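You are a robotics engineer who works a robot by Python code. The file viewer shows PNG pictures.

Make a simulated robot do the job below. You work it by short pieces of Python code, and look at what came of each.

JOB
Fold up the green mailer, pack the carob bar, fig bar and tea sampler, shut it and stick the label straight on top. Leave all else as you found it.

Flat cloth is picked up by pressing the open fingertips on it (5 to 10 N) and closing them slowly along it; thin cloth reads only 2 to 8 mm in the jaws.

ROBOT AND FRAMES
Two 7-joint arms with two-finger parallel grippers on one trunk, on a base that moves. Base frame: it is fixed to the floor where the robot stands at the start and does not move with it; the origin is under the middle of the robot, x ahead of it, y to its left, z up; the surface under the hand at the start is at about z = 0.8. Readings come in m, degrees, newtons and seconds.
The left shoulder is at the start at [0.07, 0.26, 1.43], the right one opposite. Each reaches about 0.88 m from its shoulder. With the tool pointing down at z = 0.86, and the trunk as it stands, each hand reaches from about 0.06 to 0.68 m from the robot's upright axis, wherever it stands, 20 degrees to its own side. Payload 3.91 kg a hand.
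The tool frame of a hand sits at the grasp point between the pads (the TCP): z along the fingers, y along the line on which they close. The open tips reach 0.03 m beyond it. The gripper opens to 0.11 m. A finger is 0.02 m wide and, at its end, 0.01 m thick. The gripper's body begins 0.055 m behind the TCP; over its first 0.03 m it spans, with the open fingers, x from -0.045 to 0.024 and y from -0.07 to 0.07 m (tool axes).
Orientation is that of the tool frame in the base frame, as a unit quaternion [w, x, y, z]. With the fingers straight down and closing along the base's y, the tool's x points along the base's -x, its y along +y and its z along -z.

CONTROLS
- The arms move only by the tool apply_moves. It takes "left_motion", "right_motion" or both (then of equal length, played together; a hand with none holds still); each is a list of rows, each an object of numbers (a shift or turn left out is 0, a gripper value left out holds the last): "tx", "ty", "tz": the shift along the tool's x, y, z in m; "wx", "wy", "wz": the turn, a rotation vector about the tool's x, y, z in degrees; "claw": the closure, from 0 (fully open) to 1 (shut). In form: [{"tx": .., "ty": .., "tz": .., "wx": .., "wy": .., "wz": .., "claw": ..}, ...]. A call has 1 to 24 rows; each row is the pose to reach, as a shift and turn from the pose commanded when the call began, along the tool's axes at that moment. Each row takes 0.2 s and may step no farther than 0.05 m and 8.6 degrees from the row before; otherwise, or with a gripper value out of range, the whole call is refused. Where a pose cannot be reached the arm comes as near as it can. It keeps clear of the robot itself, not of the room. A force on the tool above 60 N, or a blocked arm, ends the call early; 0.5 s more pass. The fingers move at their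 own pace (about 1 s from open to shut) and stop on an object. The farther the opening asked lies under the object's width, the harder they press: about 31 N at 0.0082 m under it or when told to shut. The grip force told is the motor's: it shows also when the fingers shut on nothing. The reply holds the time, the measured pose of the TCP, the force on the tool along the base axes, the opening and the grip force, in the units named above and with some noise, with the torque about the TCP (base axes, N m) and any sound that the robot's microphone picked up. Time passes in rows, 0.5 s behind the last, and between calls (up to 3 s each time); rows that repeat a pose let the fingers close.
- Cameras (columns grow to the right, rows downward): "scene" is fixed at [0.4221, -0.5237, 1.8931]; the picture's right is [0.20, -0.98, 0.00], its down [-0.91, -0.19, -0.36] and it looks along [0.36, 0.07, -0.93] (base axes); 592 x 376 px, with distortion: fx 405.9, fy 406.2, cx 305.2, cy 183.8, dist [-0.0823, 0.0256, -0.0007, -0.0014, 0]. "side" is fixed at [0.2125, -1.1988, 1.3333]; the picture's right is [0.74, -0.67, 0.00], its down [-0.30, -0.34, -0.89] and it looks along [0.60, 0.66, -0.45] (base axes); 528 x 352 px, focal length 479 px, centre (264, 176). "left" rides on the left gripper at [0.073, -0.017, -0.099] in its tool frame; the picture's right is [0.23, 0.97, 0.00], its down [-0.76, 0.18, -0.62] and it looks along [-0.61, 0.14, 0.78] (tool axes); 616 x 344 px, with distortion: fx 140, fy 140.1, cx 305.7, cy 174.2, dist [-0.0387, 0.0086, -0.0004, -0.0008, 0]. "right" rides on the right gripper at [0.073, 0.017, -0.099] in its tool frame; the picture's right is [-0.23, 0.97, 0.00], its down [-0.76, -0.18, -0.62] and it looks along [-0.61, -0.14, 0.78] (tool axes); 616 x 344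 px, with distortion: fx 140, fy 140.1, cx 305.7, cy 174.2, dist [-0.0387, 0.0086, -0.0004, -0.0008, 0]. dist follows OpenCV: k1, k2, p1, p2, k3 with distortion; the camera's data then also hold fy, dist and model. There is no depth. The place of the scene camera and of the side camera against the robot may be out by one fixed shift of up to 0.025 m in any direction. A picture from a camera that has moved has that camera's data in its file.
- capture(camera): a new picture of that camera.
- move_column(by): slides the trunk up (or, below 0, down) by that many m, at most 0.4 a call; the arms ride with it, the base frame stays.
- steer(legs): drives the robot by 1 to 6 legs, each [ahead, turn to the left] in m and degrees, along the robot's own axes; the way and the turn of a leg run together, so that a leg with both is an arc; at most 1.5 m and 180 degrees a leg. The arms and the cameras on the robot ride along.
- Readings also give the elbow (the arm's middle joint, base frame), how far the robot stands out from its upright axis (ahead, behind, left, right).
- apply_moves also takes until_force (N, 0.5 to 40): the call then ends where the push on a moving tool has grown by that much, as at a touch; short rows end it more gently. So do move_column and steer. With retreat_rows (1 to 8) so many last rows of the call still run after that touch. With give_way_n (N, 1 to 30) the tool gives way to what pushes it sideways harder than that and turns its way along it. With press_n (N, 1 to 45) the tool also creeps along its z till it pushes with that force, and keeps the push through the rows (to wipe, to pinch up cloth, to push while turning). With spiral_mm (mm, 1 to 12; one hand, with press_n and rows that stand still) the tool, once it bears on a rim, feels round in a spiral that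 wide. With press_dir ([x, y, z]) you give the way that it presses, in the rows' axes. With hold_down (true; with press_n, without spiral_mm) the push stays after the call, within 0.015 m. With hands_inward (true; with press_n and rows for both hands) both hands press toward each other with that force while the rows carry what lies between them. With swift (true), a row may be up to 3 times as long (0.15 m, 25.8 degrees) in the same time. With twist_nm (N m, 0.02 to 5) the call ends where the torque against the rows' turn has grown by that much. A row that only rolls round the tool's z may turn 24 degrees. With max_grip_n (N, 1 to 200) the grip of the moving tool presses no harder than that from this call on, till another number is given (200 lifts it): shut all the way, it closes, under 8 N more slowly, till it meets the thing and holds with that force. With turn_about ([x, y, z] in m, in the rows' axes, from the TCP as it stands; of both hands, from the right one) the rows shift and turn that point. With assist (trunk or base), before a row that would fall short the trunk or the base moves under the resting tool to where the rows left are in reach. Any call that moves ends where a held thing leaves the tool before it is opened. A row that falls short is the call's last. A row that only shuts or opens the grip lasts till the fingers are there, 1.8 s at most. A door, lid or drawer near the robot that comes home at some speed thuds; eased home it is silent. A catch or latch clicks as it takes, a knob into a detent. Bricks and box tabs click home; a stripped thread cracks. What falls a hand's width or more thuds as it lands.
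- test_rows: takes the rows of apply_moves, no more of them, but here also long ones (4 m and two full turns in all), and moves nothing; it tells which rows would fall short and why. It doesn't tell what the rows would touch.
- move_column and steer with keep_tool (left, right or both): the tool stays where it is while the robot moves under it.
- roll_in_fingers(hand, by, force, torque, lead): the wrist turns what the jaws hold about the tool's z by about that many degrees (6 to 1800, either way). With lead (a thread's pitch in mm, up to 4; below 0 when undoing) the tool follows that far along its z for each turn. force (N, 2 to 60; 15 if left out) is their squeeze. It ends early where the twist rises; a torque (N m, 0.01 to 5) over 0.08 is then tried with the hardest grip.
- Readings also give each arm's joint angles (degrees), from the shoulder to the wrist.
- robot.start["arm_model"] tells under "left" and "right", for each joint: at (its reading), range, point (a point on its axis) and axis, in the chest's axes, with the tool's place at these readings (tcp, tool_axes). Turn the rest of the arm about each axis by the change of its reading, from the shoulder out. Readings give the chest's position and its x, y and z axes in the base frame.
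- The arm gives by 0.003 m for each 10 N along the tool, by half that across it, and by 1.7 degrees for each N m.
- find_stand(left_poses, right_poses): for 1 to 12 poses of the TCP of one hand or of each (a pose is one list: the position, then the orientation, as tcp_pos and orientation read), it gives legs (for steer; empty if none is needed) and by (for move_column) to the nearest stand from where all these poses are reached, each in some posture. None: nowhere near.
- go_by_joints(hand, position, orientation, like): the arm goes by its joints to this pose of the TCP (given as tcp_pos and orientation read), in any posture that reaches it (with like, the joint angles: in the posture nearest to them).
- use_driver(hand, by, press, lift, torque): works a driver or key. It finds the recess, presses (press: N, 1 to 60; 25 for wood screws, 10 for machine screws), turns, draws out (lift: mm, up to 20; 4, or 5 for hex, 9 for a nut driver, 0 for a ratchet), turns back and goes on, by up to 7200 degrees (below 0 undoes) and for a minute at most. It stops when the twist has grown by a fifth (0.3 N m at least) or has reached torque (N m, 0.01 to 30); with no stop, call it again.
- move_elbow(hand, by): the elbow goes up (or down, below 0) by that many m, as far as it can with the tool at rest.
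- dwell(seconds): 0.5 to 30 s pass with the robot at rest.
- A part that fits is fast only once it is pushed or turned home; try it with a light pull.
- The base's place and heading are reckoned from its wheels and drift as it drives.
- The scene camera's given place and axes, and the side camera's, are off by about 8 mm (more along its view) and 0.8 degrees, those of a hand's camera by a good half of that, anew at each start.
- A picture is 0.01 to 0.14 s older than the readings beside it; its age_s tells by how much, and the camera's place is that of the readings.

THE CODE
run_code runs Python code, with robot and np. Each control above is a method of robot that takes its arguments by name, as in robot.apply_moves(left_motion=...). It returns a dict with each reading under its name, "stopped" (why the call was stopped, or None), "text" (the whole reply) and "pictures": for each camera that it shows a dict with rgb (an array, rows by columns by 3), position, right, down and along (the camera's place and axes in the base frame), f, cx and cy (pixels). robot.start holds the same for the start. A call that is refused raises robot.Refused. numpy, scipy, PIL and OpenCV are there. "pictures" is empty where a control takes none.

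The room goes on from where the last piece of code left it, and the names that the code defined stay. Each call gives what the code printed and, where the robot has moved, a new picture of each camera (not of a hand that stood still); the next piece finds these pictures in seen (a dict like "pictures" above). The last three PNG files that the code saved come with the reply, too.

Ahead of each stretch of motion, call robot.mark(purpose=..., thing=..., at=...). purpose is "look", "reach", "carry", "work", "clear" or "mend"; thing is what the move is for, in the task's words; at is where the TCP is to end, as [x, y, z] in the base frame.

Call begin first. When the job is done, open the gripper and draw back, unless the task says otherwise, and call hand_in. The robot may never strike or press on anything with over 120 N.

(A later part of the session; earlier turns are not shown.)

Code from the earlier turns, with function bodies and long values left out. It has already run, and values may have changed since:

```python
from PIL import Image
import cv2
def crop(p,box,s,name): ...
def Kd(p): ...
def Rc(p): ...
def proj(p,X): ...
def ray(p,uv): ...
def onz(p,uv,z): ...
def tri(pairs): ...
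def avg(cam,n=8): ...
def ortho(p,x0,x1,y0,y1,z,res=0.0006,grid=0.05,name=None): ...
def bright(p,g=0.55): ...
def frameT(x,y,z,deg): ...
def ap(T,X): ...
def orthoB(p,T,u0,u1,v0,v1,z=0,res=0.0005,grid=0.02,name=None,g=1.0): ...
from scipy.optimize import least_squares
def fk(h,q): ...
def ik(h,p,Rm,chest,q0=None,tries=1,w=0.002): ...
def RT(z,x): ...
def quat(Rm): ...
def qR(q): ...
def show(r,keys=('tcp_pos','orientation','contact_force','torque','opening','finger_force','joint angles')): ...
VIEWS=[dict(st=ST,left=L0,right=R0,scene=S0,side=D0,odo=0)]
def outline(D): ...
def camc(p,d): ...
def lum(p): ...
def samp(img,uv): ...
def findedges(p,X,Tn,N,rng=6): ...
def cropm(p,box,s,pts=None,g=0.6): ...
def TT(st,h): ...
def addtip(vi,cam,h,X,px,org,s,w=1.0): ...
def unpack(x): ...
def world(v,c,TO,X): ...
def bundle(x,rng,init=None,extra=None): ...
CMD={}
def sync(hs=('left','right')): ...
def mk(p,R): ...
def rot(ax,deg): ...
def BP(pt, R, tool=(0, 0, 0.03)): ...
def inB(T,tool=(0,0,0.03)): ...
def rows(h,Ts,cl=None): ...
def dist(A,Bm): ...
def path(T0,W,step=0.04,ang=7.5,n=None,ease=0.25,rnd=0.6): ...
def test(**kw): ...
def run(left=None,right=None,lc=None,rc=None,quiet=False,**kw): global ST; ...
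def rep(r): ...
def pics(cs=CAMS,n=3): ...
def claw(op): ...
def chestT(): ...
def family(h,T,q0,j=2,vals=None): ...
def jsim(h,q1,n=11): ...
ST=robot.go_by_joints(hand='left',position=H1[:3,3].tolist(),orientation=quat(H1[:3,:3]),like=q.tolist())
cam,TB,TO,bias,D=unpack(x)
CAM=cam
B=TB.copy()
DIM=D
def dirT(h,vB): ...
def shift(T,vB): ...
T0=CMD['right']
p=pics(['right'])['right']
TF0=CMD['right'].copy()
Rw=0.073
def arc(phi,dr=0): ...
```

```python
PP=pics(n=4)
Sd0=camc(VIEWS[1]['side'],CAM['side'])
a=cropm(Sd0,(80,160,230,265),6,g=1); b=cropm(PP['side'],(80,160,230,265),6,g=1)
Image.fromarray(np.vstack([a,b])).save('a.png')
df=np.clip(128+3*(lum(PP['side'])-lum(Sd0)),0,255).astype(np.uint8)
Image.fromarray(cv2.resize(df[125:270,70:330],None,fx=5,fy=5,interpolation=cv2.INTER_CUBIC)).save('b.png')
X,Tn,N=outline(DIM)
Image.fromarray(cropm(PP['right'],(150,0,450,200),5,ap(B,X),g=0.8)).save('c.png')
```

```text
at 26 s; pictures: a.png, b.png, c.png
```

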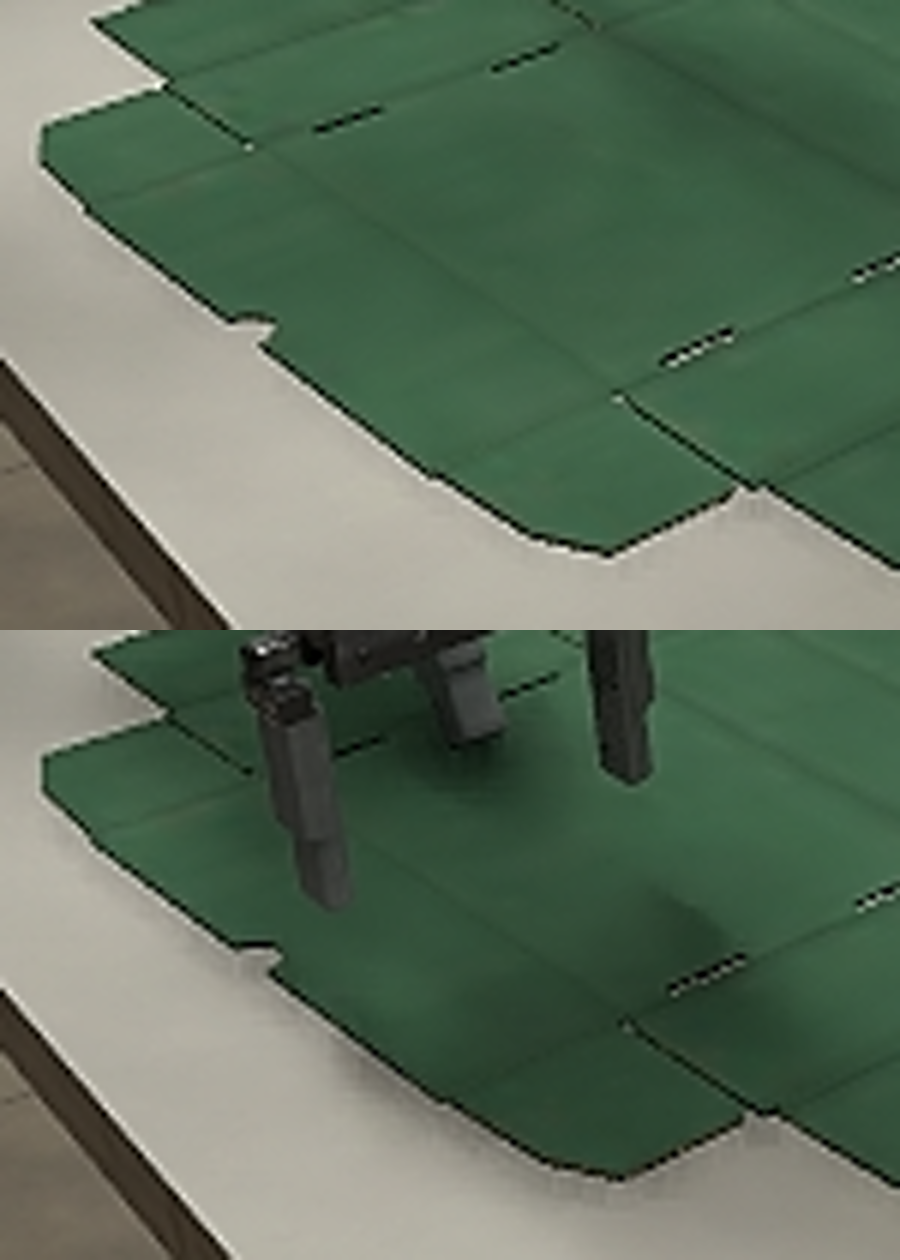

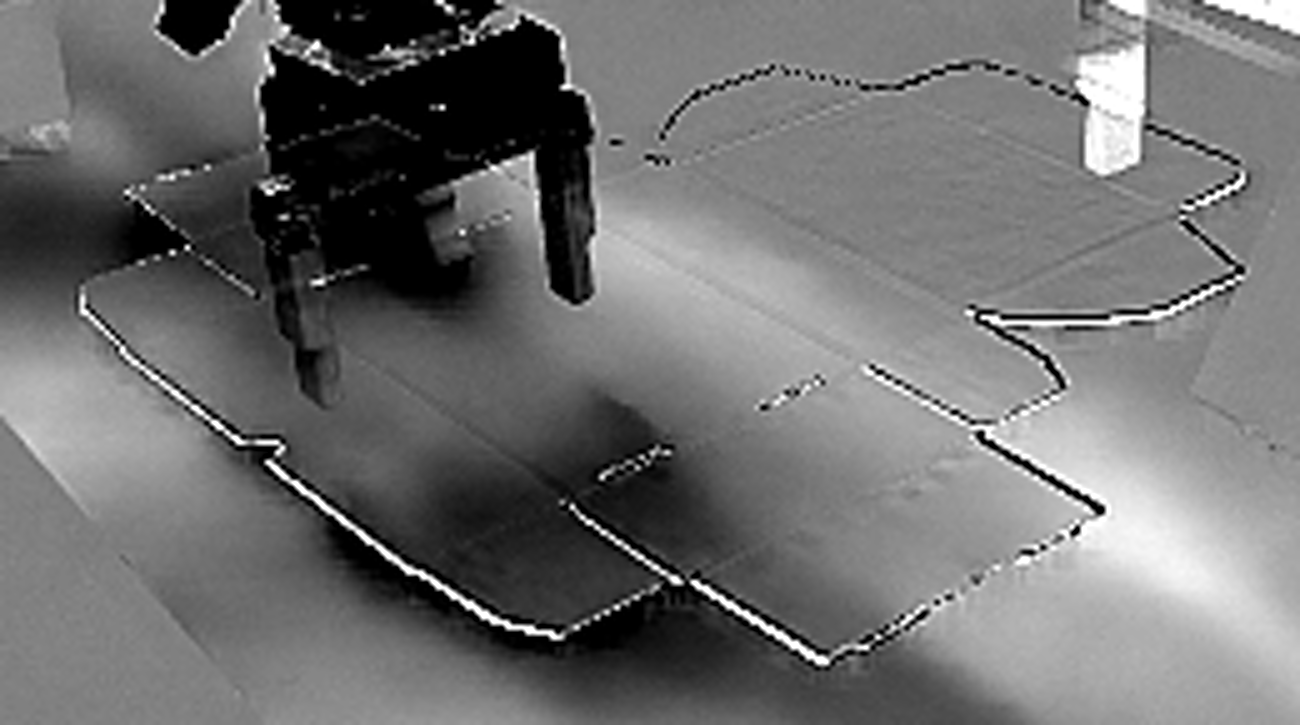

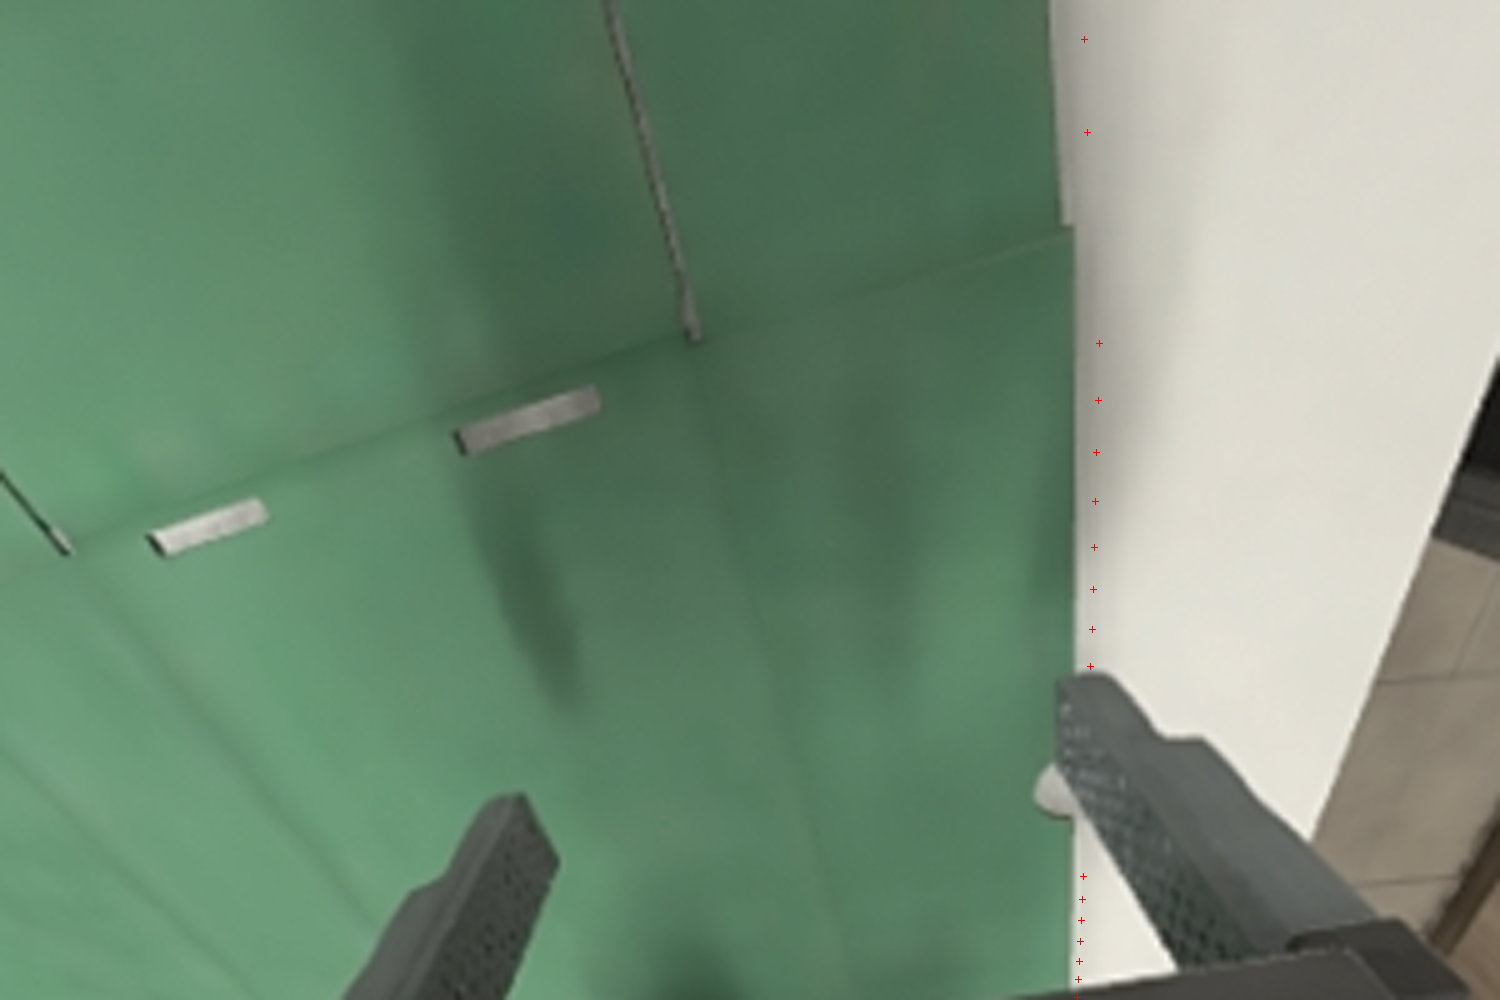

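```python
print({k:round(float(a),1) for k,a in DIM.items()})
# panels: parent, hinge point, outward direction, polygon (mm, flat)
PAN={}
def addp(n,par,hp,out,poly): PAN[n]=(par,np.array(hp,float)/1000,np.array(out,float),np.array(poly,float)/1000)
a_,b_=79.6,123.0
addp('floor',None,(0,0),(0,0),[(-a_,-b_),(a_,-b_),(a_,b_),(-a_,b_)])
addp('F','floor',(-a_,0),(-1,0),[(-a_,-121),(-a_,121),(-152.7,121),(-152.7,11),(-143,6),(-143,-6),(-152.7,-11),(-152.7,-121)])
addp('K','floor',(a_,0),(1,0),[(a_,-121),(a_,121),(153.3,121),(153.3,-121)])
addp('lid','K',(153.3,0),(1,0),[(153.3,-112.5),(153.3,112.5),(307.5,112.5),(307.5,-112.5)])
addp('tuck','lid',(307.5,0),(1,0),[(307.5,-108),(307.5,108),(358,108),(370,102),(374.7,90),(374.7,-90),(370,-102),(358,-108)])
for s,n in((1,'L'),(-1,'R')):
    for t,m in((-1,'F'),(1,'K')):
        addp('e'+m+n,m,(0,s*121),(0,s),[(t*81.5,s*121),(t*150.5,s*121),(t*147.2,s*170.6),(t*134.3,s*195.9),(t*83,s*195.9)])
    addp('s'+n,'floor',(0,s*b_),(0,s),[(-79,s*b_),(79,s*b_),(79,s*200),(-79,s*200)])
    addp('i'+n,'s'+n,(0,s*200),(0,s),[(-77,s*200),(77,s*200),(74,s*275.3),(-74,s*275.3)])
    addp('w'+n,'lid',(0,s*112.5),(0,s),[(156,s*112.5),(301.5,s*112.5),(278.4,s*176.8),(221,s*176.8),(190,s*159),(168,s*141),(159,s*127)])
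ANG={k:0. for k in PAN if k!='floor'}
def panT(A,Bx=None):
    T={'floor':B if Bx is None else Bx}
    for n,(par,hp,out,poly) in PAN.items():
        if par is None: continue
        ax=np.cross(np.r_[out,0],[0,0,1]); R=rot(ax,A[n]); h=np.r_[hp,0]
        T[n]=T[par]@mk(h-R@h,R)
    return T
def overlay(p,box,s,A=None,Bx=None,g=0.7,only=None):
    im=cropm(p,box,s,g=g); T=panT(A or ANG,Bx)
    for n,(par,hp,out,poly) in PAN.items():
        if only and n not in only: continue
        pts=np.concatenate([np.linspace(poly[i],poly[(i+1)%len(poly)],max(2,int(np.linalg.norm(poly[i]-poly[(i+1)%len(poly)])/0.008)),endpoint=False) for i in range(len(poly))])
        for a in proj(p,ap(T[n],np.c_[pts,np.zeros(len(pts))])):
            if abs(a).max()<2000: cv2.circle(im,(int((a[0]-box[0]+.5)*s),int((a[1]-box[1]+.5)*s)),1,(255,40,40),-1)
    return im
def freeedges():
    E=[]
    for n,(par,hp,out,poly) in PAN.items():
        if par is None: continue
        c=poly.mean(0)
        for i in range(len(poly)):
            A_,B_=poly[i],poly[(i+1)%len(poly)]; L=np.linalg.norm(B_-A_)
            if L<0.02: continue
            m=(A_+B_)/2
            if abs((A_-hp)@out)<1e-4 and abs((B_-hp)@out)<1e-4: hinge=True
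            else: hinge=False
            t=(B_-A_)/L; nn=np.array([t[1],-t[0]]); nn*=np.sign(nn@(m-c))
            for f in np.linspace(.12,.88,max(2,int(L/0.012))):
                q=A_+(B_-A_)*f
                if n[0]=='i' and abs(abs(q[1])-.2753)<1e-4 and .022<abs(q[0])<.063: continue
                E.append((n,np.r_[q,0],np.r_[t,0],np.r_[nn,0]))
    return E
FE=freeedges()
def fit(PP,free,cams=('scene','side'),rngs=(4,2,2),pose=True,A=None,Bx=None,verbose=True):
    A=dict(A or ANG); Bx=B.copy() if Bx is None else Bx
    def model(z):
        A2=dict(A); A2.update(zip(free,z[3:])); Bq=Bx@frameT(z[0]/1000,z[1]/1000,0,z[2]) if pose else Bx
        T=panT(A2,Bq); return A2,Bq,T
    z=np.r_[0,0,0,[A[k] for k in free]].astype(float); z0=z.copy()
    names=[e[0] for e in FE]; P0=np.array([e[1] for e in FE]); T0=np.array([e[2] for e in FE]); N0=np.array([e[3] for e in FE])
    def pts(T):
        M=np.array([T[n] for n in names]); return np.einsum('nij,nj->ni',M[:,:3,:3],P0)+M[:,:3,3],M
    for rg in rngs:
        X,M=pts(model(z)[2]); obs=[]
        for c in cams:
            e=findedges(PP[c],X,np.einsum('nij,nj->ni',M[:,:3,:3],T0),np.einsum('nij,nj->ni',M[:,:3,:3],N0),rg)
            if e: obs.append((c,np.array([a[0] for a in e]),np.array([a[1] for a in e]),np.array([a[2] for a in e])))
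        def res(z):
            X,_=pts(model(z)[2]); return np.concatenate([(np.sum((proj(PP[c],X[i])-uv)*n,1)-bias[c])/0.4 for c,i,uv,n in obs]+[(z-z0)/20])
        s=least_squares(res,z,loss='cauchy'); z=s.x
    A2,Bq,T=model(z)
    if verbose:
        print('shift',z[:3].round(2),{k:round(float(A2[k]),1) for k in free},'med',np.median(abs(s.fun)).round(2))
        print(' counts',{k:sum(int(np.sum(np.array(names)[o[1]]==k)) for o in obs) for k in free})
    return A2,Bq
PV={c:camc(VIEWS[1][c],CAM[c]) for c in('scene','side')}
fit(PV,['F','eFR','eFL','iR','iL'],Bx=TB);
A2,Bq=fit(PP,['F','eFR','eFL','iR','iL'],Bx=TB)
```

```text
{'a': 80.0, 'b': 123.5, 'hf': 152.5, 'ev': 195.8, 'e1': 150.3, 'e2': 146.8, 'ev2': 170.1, 'e3': 133.9, 'sv': 199.0, 'iv': 275.1, 'i0': 76.4, 'i1': 73.7, 'lb': 154.0, 'lf': 309.0, 'lv': 113.0, 'wv': 176.3, 'w1': 299.1, 'w2': 277.4, 'w3': 222.0, 'tu': 373.2, 'tv': 107.8}
shift [-0.24 -0.   -0.02] {'F': 0.6, 'eFR': -0.1, 'eFL': -0.0, 'iR': 0.3, 'iL': -0.0} med 0.25
 counts {'F': 36, 'eFR': 20, 'eFL': 20, 'iR': 32, 'iL': 29}
shift [ 1.39 -0.24  0.5 ] {'F': 1.4, 'eFR': -0.3, 'eFL': 0.0, 'iR': 0.5, 'iL': 0.3} med 0.23
 counts {'F': 35, 'eFR': 20, 'eFL': 20, 'iR': 22, 'iL': 15}
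at 26 s; pictures: none, as the robot has not moved
```

```python
B=Bq.copy(); B[2,3]=0.8015
robot.mark(purpose='mend',thing='green mailer',at=CMD['left'][:3,3].tolist())
r=run(left=[CMD['left']]*3,press_n=28,hold_down=True,press_dir=dirT('left',[0,0,-1]))
RF=rot([0,1,0],-1.6)@RT([0,0,-1],[0,-1,0])
PT=(0,0.055,0.03)
T1=BP([-0.157,-0.029,-0.0015],RF,PT)
robot.mark(purpose='mend',thing='green mailer',at=T1[:3,3].tolist())
Rp=path(CMD['right'],[shift(T1,[0,0,0.012]),shift(T1,[0,0,0.001])],step=0.012,ease=0.6)+[T1]*3
r=run(right=Rp)
print(inB(TT(ST,'right'),PT)*1000)
p=pics(['right'])['right']
Image.fromarray(cropm(p,(320,100,410,180),10)).save('a.png')
```

```text
t 27.0 stopped: None ["left joints allow a turn about the tool's z of: [330.0, -50.0]"]
  left tipB [-2.1 85.1  2.9] F_B [-1.8  2.4 26.8] Tq [-0.12, 0.04, -0.06] op 0.0 g 24.2 err [0. 0. 0.] 0.0 q [ 52  28 -87  86 -46 -11 132]
  right tipB [-82.  -42.5  40.6] F_B [0.2 1.  0. ] Tq [-0.01, 0.0, 0.02] op 0.1098 g 0.0 err [-2.1  0.4 -2.6] 0.5 q [  72    6 -112  102  -70  -25   96]
t 29.0 stopped: None ["right joints allow a turn about the tool's z of: [80.0, -280.0]"]
  left tipB [-2.  85.   2.9] F_B [-1.9  3.  27.4] Tq [-0.1, 0.06, 0.01] op 0.0 g 24.3 err [ 0.1 -0.   0. ] 0.0 q [ 52  28 -87  86 -46 -10 132]
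  right tipB [-102.8  -29.7    1.1] F_B [ 0.6 -0.   1.9] Tq [-0.01, 0.14, 0.0] op 0.1097 g 0.1 err [-0.9 -0.8  1.1] 0.4 q [  66    3 -114   96  -67  -28   92]
[-157.7802  -29.8961   -0.6032]
at 29 s; pictures: scene, right, side, a.png
```

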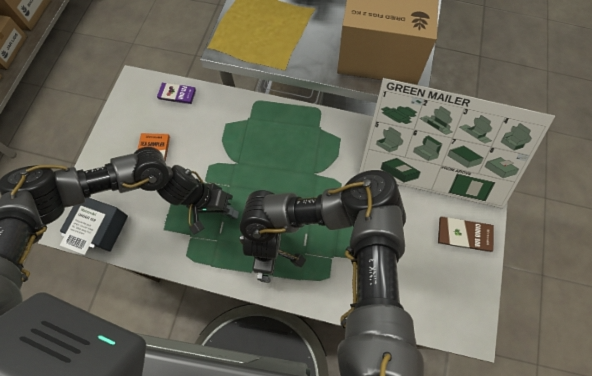

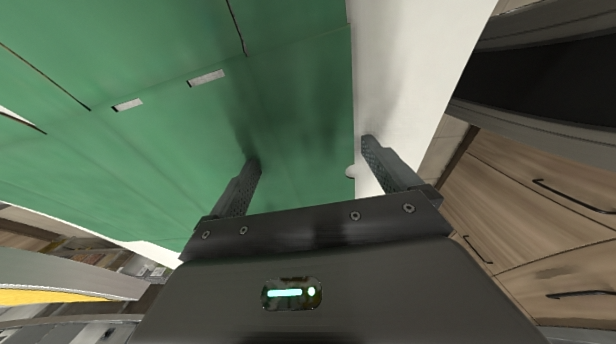

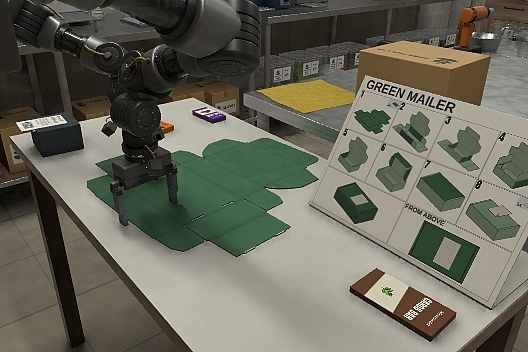

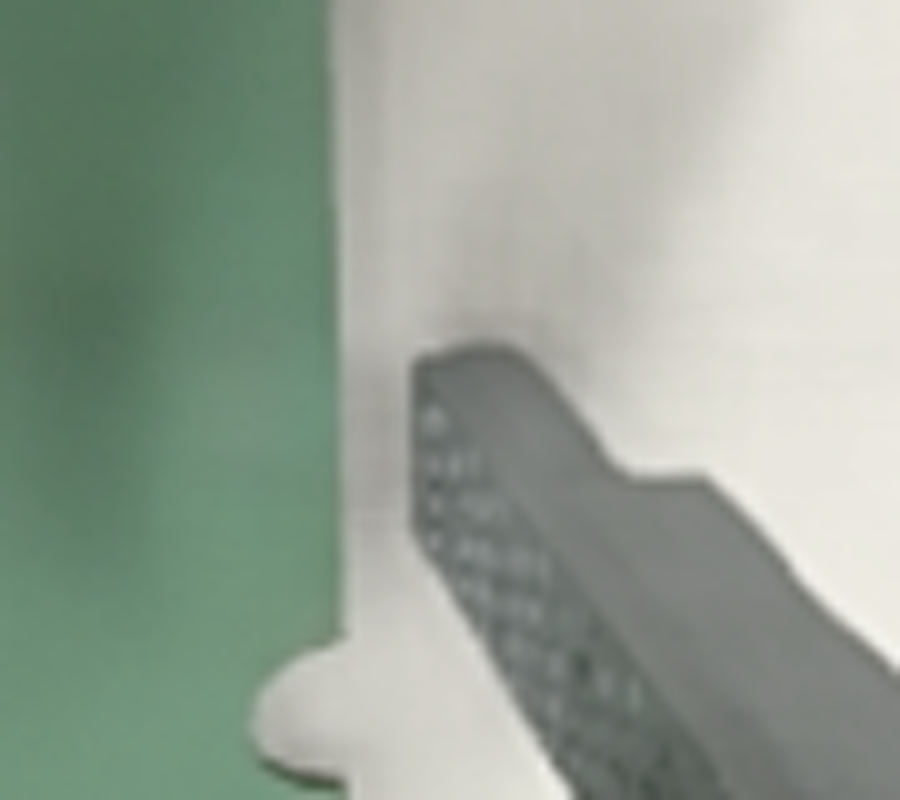

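```python
robot.mark(purpose='work',thing='green mailer',at=CMD['right'][:3,3].tolist())
r=run(right=[CMD['right']]*3,rc=claw(0.078),max_grip_n=4.5)
op=ST['right_opening'];print(inB(TT(ST,'right'),(0,op/2,.03))*1000)
p=pics(['right'])['right']
Image.fromarray(cropm(p,(310,100,400,180),10)).save('a.png')
```

```text
t 34.6 stopped: None ["right joints allow a turn about the tool's z of: [80.0, -280.0]"]
  left tipB [-1.7 84.9  2.9] F_B [-1.2  2.9 28.3] Tq [-0.09, 0.03, -0.01] op 0.0 g 23.8 err [ 0.3 -0.1  0. ] 0.1 q [ 52  28 -87  86 -46 -10 132]
  right tipB [-105.9  -30.2   -0.2] F_B [-5.   0.3  1. ] Tq [0.0, 0.1, -0.02] op 0.088 g 3.4 err [-3.8 -1.3 -0.2] 0.5 q [  66    3 -114   96  -67  -28   92]
[-149.8442  -30.5372   -1.3764]
at 36 s; pictures: scene, right, side, a.png
```

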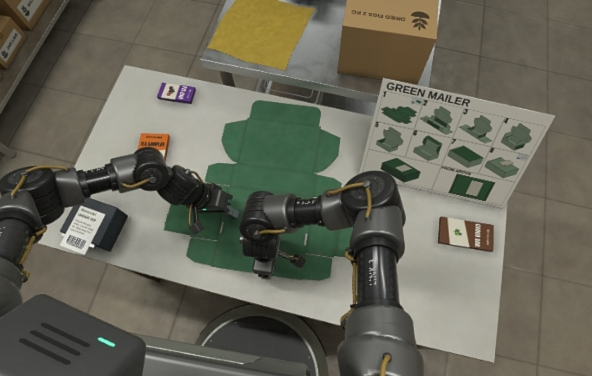

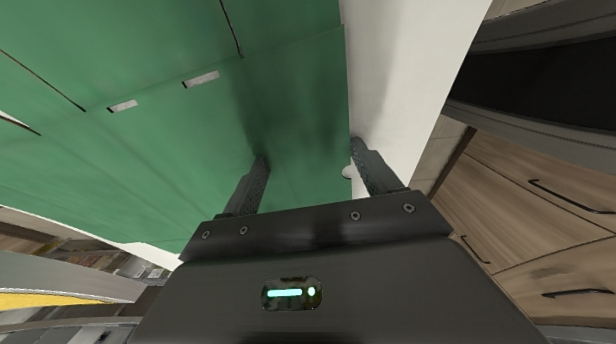

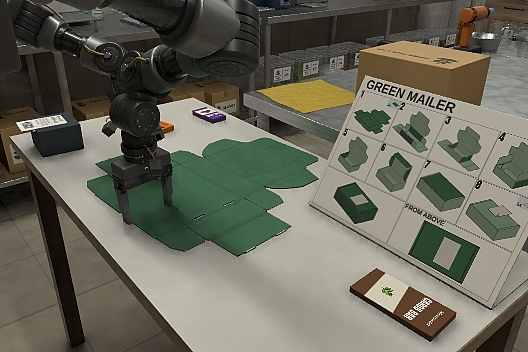

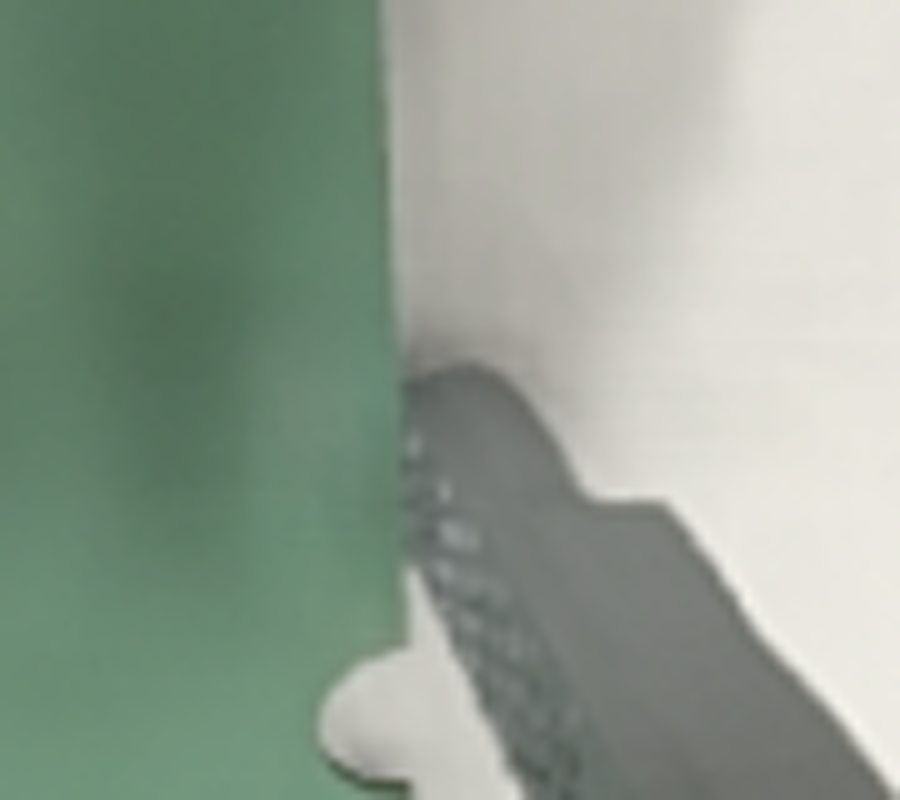

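```python
TF0=CMD['right'].copy(); CP=np.array([0,0.044,0.03])
def about(T,pt_tool,axB,deg):
    # turn pose T about a tool point, axis given in the box frame
    R=rot(B[:3,:3]@np.array(axB,float),deg); c=ap(T,pt_tool); return mk(c+R@(T[:3,3]-c),R@T[:3,:3])
def arc(phi,dr=0,tilt=0): 
    a=np.radians(phi); return shift(about(TF0,CP,[0,1,0],-tilt),[Rw-(Rw-dr)*np.cos(a),0,(Rw-dr)*np.sin(a)])
robot.mark(purpose='work',thing='green mailer',at=arc(40)[:3,3].tolist())
r=run(right=[arc(7,0.001,3),arc(16,0.002,6),arc(25,0.003,8),arc(33,0.003,8),arc(40,0.003,8)])
op=ST['right_opening'];print(inB(TT(ST,'right'),(0,op/2,.03))*1000)
```

```text
t 38.9 stopped: None ["right joints allow a turn about the tool's z of: [70.0, -290.0]"]
  left tipB [-2.2 84.7  3.4] F_B [-0.2  4.3 27.7] Tq [-0.1, -0.01, 0.03] op 0.0 g 24.4 err [-0.3 -0.4  0.5] 0.4 q [ 52  28 -87  86 -46 -11 132]
  right tipB [-88.6 -30.2  51.2] F_B [-8.6 -4.9  0.3] Tq [-0.2, 0.35, 0.23] op 0.0882 g 4.4 err [-5.  -1.2  0.1] 0.9 q [  74    1 -117  106  -71  -32  105]
[-132.1057  -30.708    44.2688]
at 39 s; pictures: scene, right, side
```

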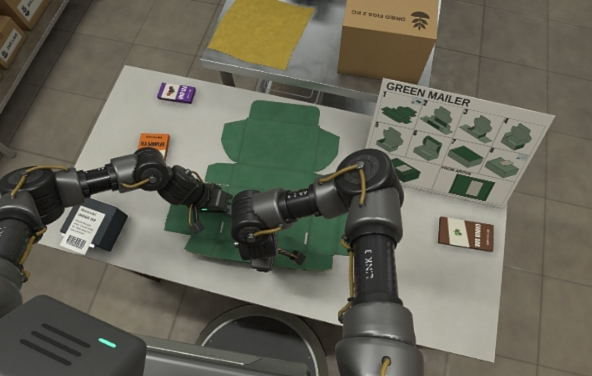

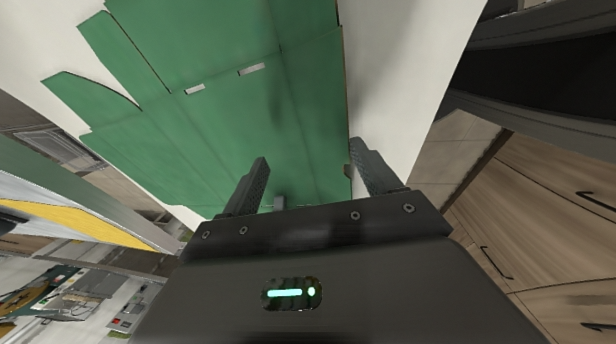

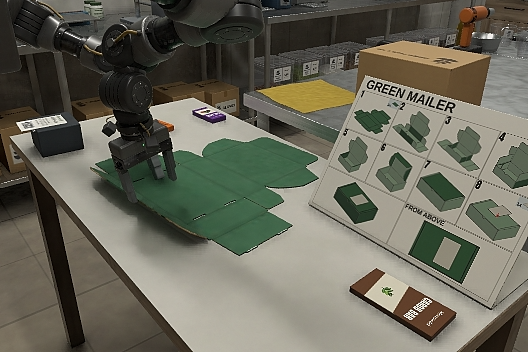

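```python
PP=pics(n=3); ANG['F']=37
ANG,Bq=fit(PP,['F','eFR','eFL','iR','iL'],cams=('scene','side','left','right'))
Image.fromarray(overlay(PP['side'],(70,120,330,270),5,ANG,Bq)).save('a.png')
Image.fromarray(overlay(PP['left'],(0,0,616,344),2,ANG,Bq)).save('b.png')
Image.fromarray(overlay(PP['right'],(100,0,450,240),4,ANG,Bq)).save('c.png')
```

```text
shift [ 1.15 -0.63  0.79] {'F': 44.7, 'eFR': -0.4, 'eFL': -0.3, 'iR': -0.7, 'iL': -0.8} med 0.83
 counts {'F': 6, 'eFR': 7, 'eFL': 9, 'iR': 31, 'iL': 12}
at 47 s; pictures: a.png, b.png, c.png
```

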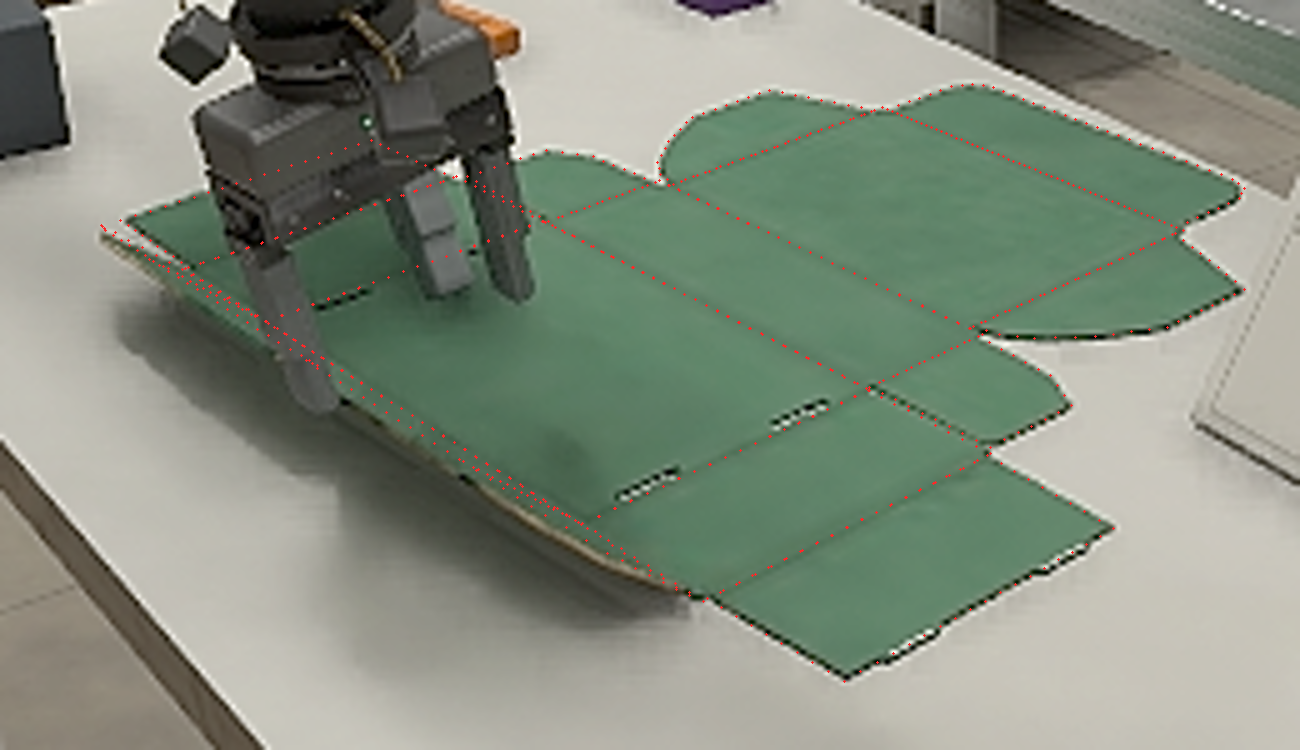

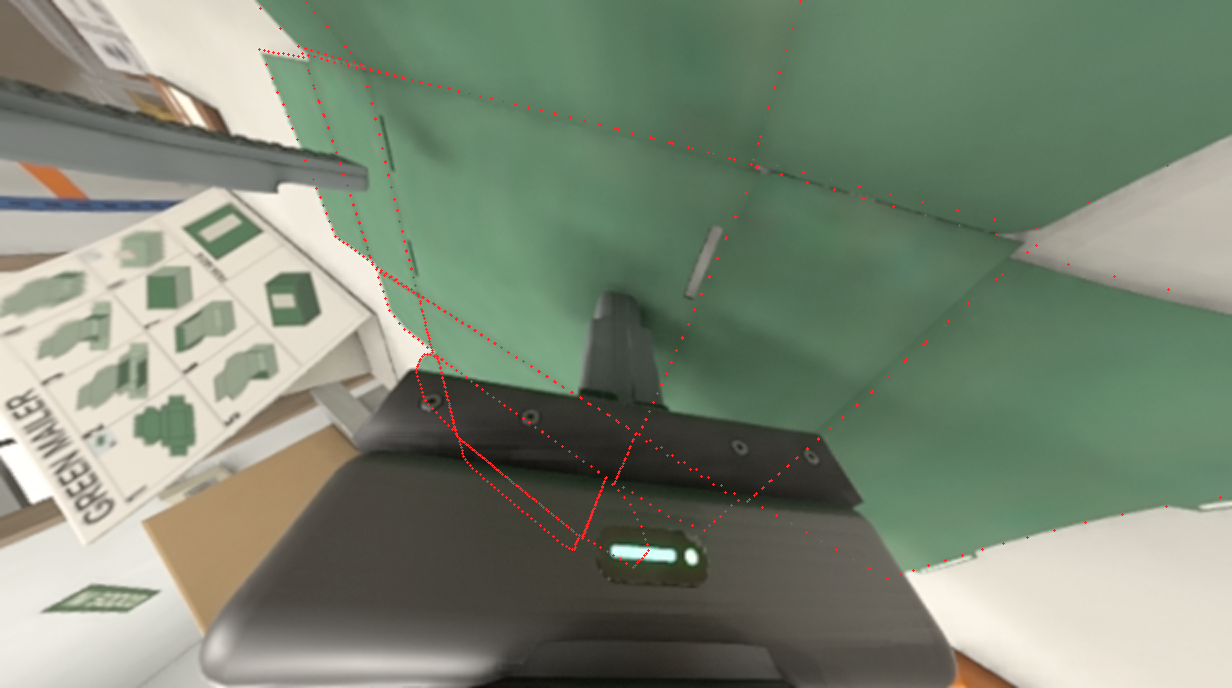

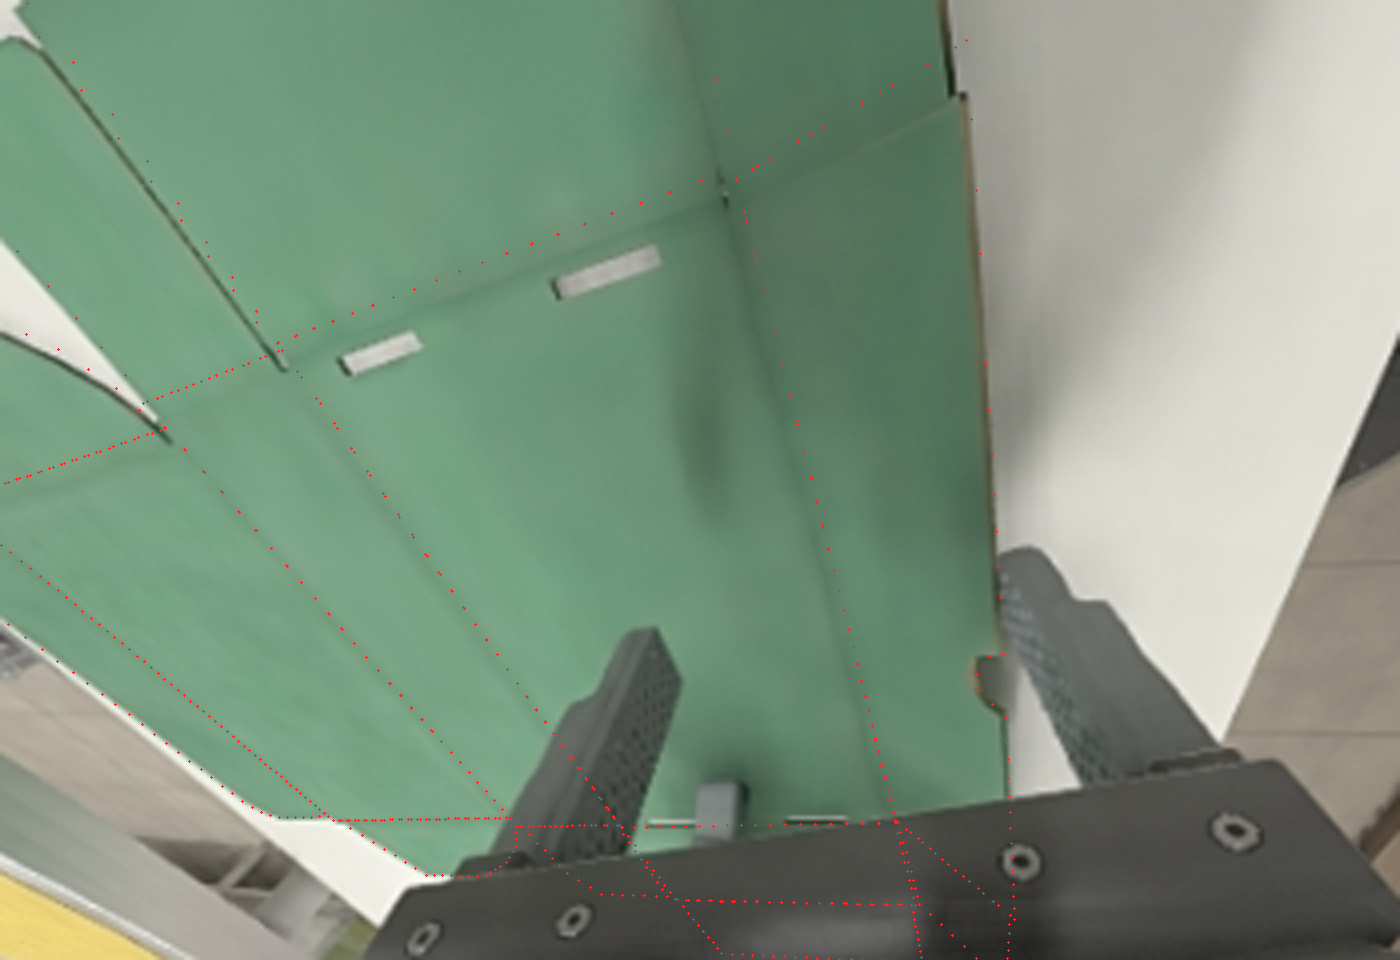

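```python
B=Bq.copy()
CP2=(0,0.039,0.03)
R8=rot([0,1,0],-9.6)@RT([0,0,-1],[0,-1,0]); R0_=RT([0,0,-1],[0,-1,0])
print(inB(CMD['right'],CP2)*1000)
W=[arc(47,0.003,8),arc(54,0.003,8),arc(61,0.004,7),arc(68,0.005,5),
   BP([-0.086,-0.029,0.060],rot([0,1,0],-4)@R0_,CP2),BP([-0.076,-0.029,0.057],rot([0,1,0],-1)@R0_,CP2),BP([-0.068,-0.029,0.055],R0_,CP2),BP([-0.061,-0.029,0.054],R0_,CP2),BP([-0.056,-0.029,0.053],R0_,CP2)]
print([(inB(w,CP2)*1000).round(0) for w in W])
robot.mark(purpose='work',thing='green mailer',at=W[-1][:3,3].tolist())
r=run(right=W+[W[-1]])
op=ST['right_opening'];print(inB(TT(ST,'right'),(0,op/2,.03))*1000)
```

```text
[-123.2297  -26.6682   44.6361]
[array([-117.,  -26.,   51.]), array([-111.,  -26.,   56.]), array([-103.,  -26.,   60.]), array([-95., -26.,  62.]), array([-86., -29.,  60.]), array([-76., -29.,  57.]), array([-68., -29.,  55.]), array([-61., -29.,  54.]), array([-56., -29.,  53.])]
t 49.8 stopped: None ["right joints allow a turn about the tool's z of: [90.0, -270.0]"]
  left tipB [-2.1 85.2  3.4] F_B [ 0.5  3.1 27.6] Tq [-0.18, 0.01, 0.02] op 0.0 g 24.5 err [-0.2 -0.5  0.5] 0.2 q [ 52  28 -87  86 -46 -11 132]
  right tipB [-19.2 -27.6  52.8] F_B [-4.3  0.6 -1. ] Tq [0.02, 0.15, 0.0] op 0.0783 g 1.7 err [-2.2  1.2 -0.2] 0.5 q [  76    3 -113   88  -65  -13   84]
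[-58.3623 -27.6964  52.79  ]
at 50 s; pictures: scene, right, side
```

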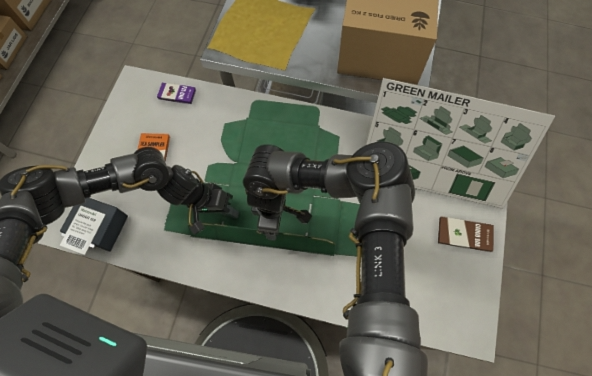

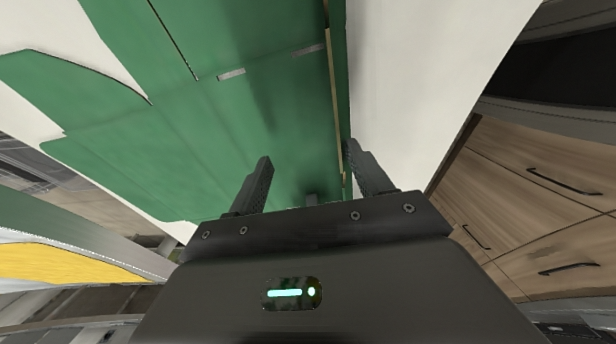

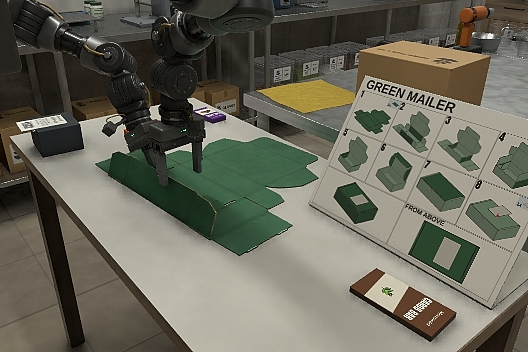

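```python
def seenP(): return {c:camc(seen[c],CAM[c]) for c in seen}
PP=seenP(); ANG.update(F=109,eFR=0,eFL=0,iR=0,iL=0)
A1,Bq=fit(PP,['F','eFR','eFL'],cams=('scene','side'))
im1=overlay(PP['side'],(70,120,330,270),4,A1,Bq)
robot.mark(purpose='clear',thing='green mailer',at=shift(CMD['right'],[-0.025,0,0.004])[:3,3].tolist())
r=run(right=path(CMD['right'],[shift(CMD['right'],[-0.025,0,0.004])],n=4),rc=0,max_grip_n=200)
PP=pics(n=1); ANG['F']=85
ANG,Bq=fit(PP,['F','eFR','eFL'],cams=('scene','side'),rngs=(8,4,2))
Image.fromarray(np.vstack([im1,overlay(PP['side'],(70,120,330,270),4,ANG,Bq)])).save('a.png')
Image.fromarray(overlay(PP['right'],(100,0,450,240),4,ANG,Bq)).save('c.png')
```

```text
shift [ 0.17 -0.72  0.01] {'F': 107.6, 'eFR': -1.6, 'eFL': -2.5} med 0.61
 counts {'F': 39, 'eFR': 10, 'eFL': 16}
t 51.0 stopped: None ["right joints allow a turn about the tool's z of: [90.0, -270.0]"]
  left tipB [-2.2 85.2  3.4] F_B [ 0.2  2.8 29.4] Tq [-0.13, 0.03, 0.01] op 0.0 g 24.2 err [-0.2 -0.5  0.5] 0.3 q [ 52  28 -87  86 -46 -11 132]
  right tipB [-41.6 -29.6  56.2] F_B [-0.1  0.7  0.2] Tq [0.03, -0.01, 0.01] op 0.11 g 0.0 err [ 0.2 -0.6 -0.8] 0.4 q [  76    4 -114   94  -66  -15   89]
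shift [-0.   -0.76 -0.03] {'F': 87.2, 'eFR': -2.4, 'eFL': -2.2} med 0.63
 counts {'F': 0, 'eFR': 3, 'eFL': 5}
at 51 s; pictures: scene, right, side, a.png, c.png
```

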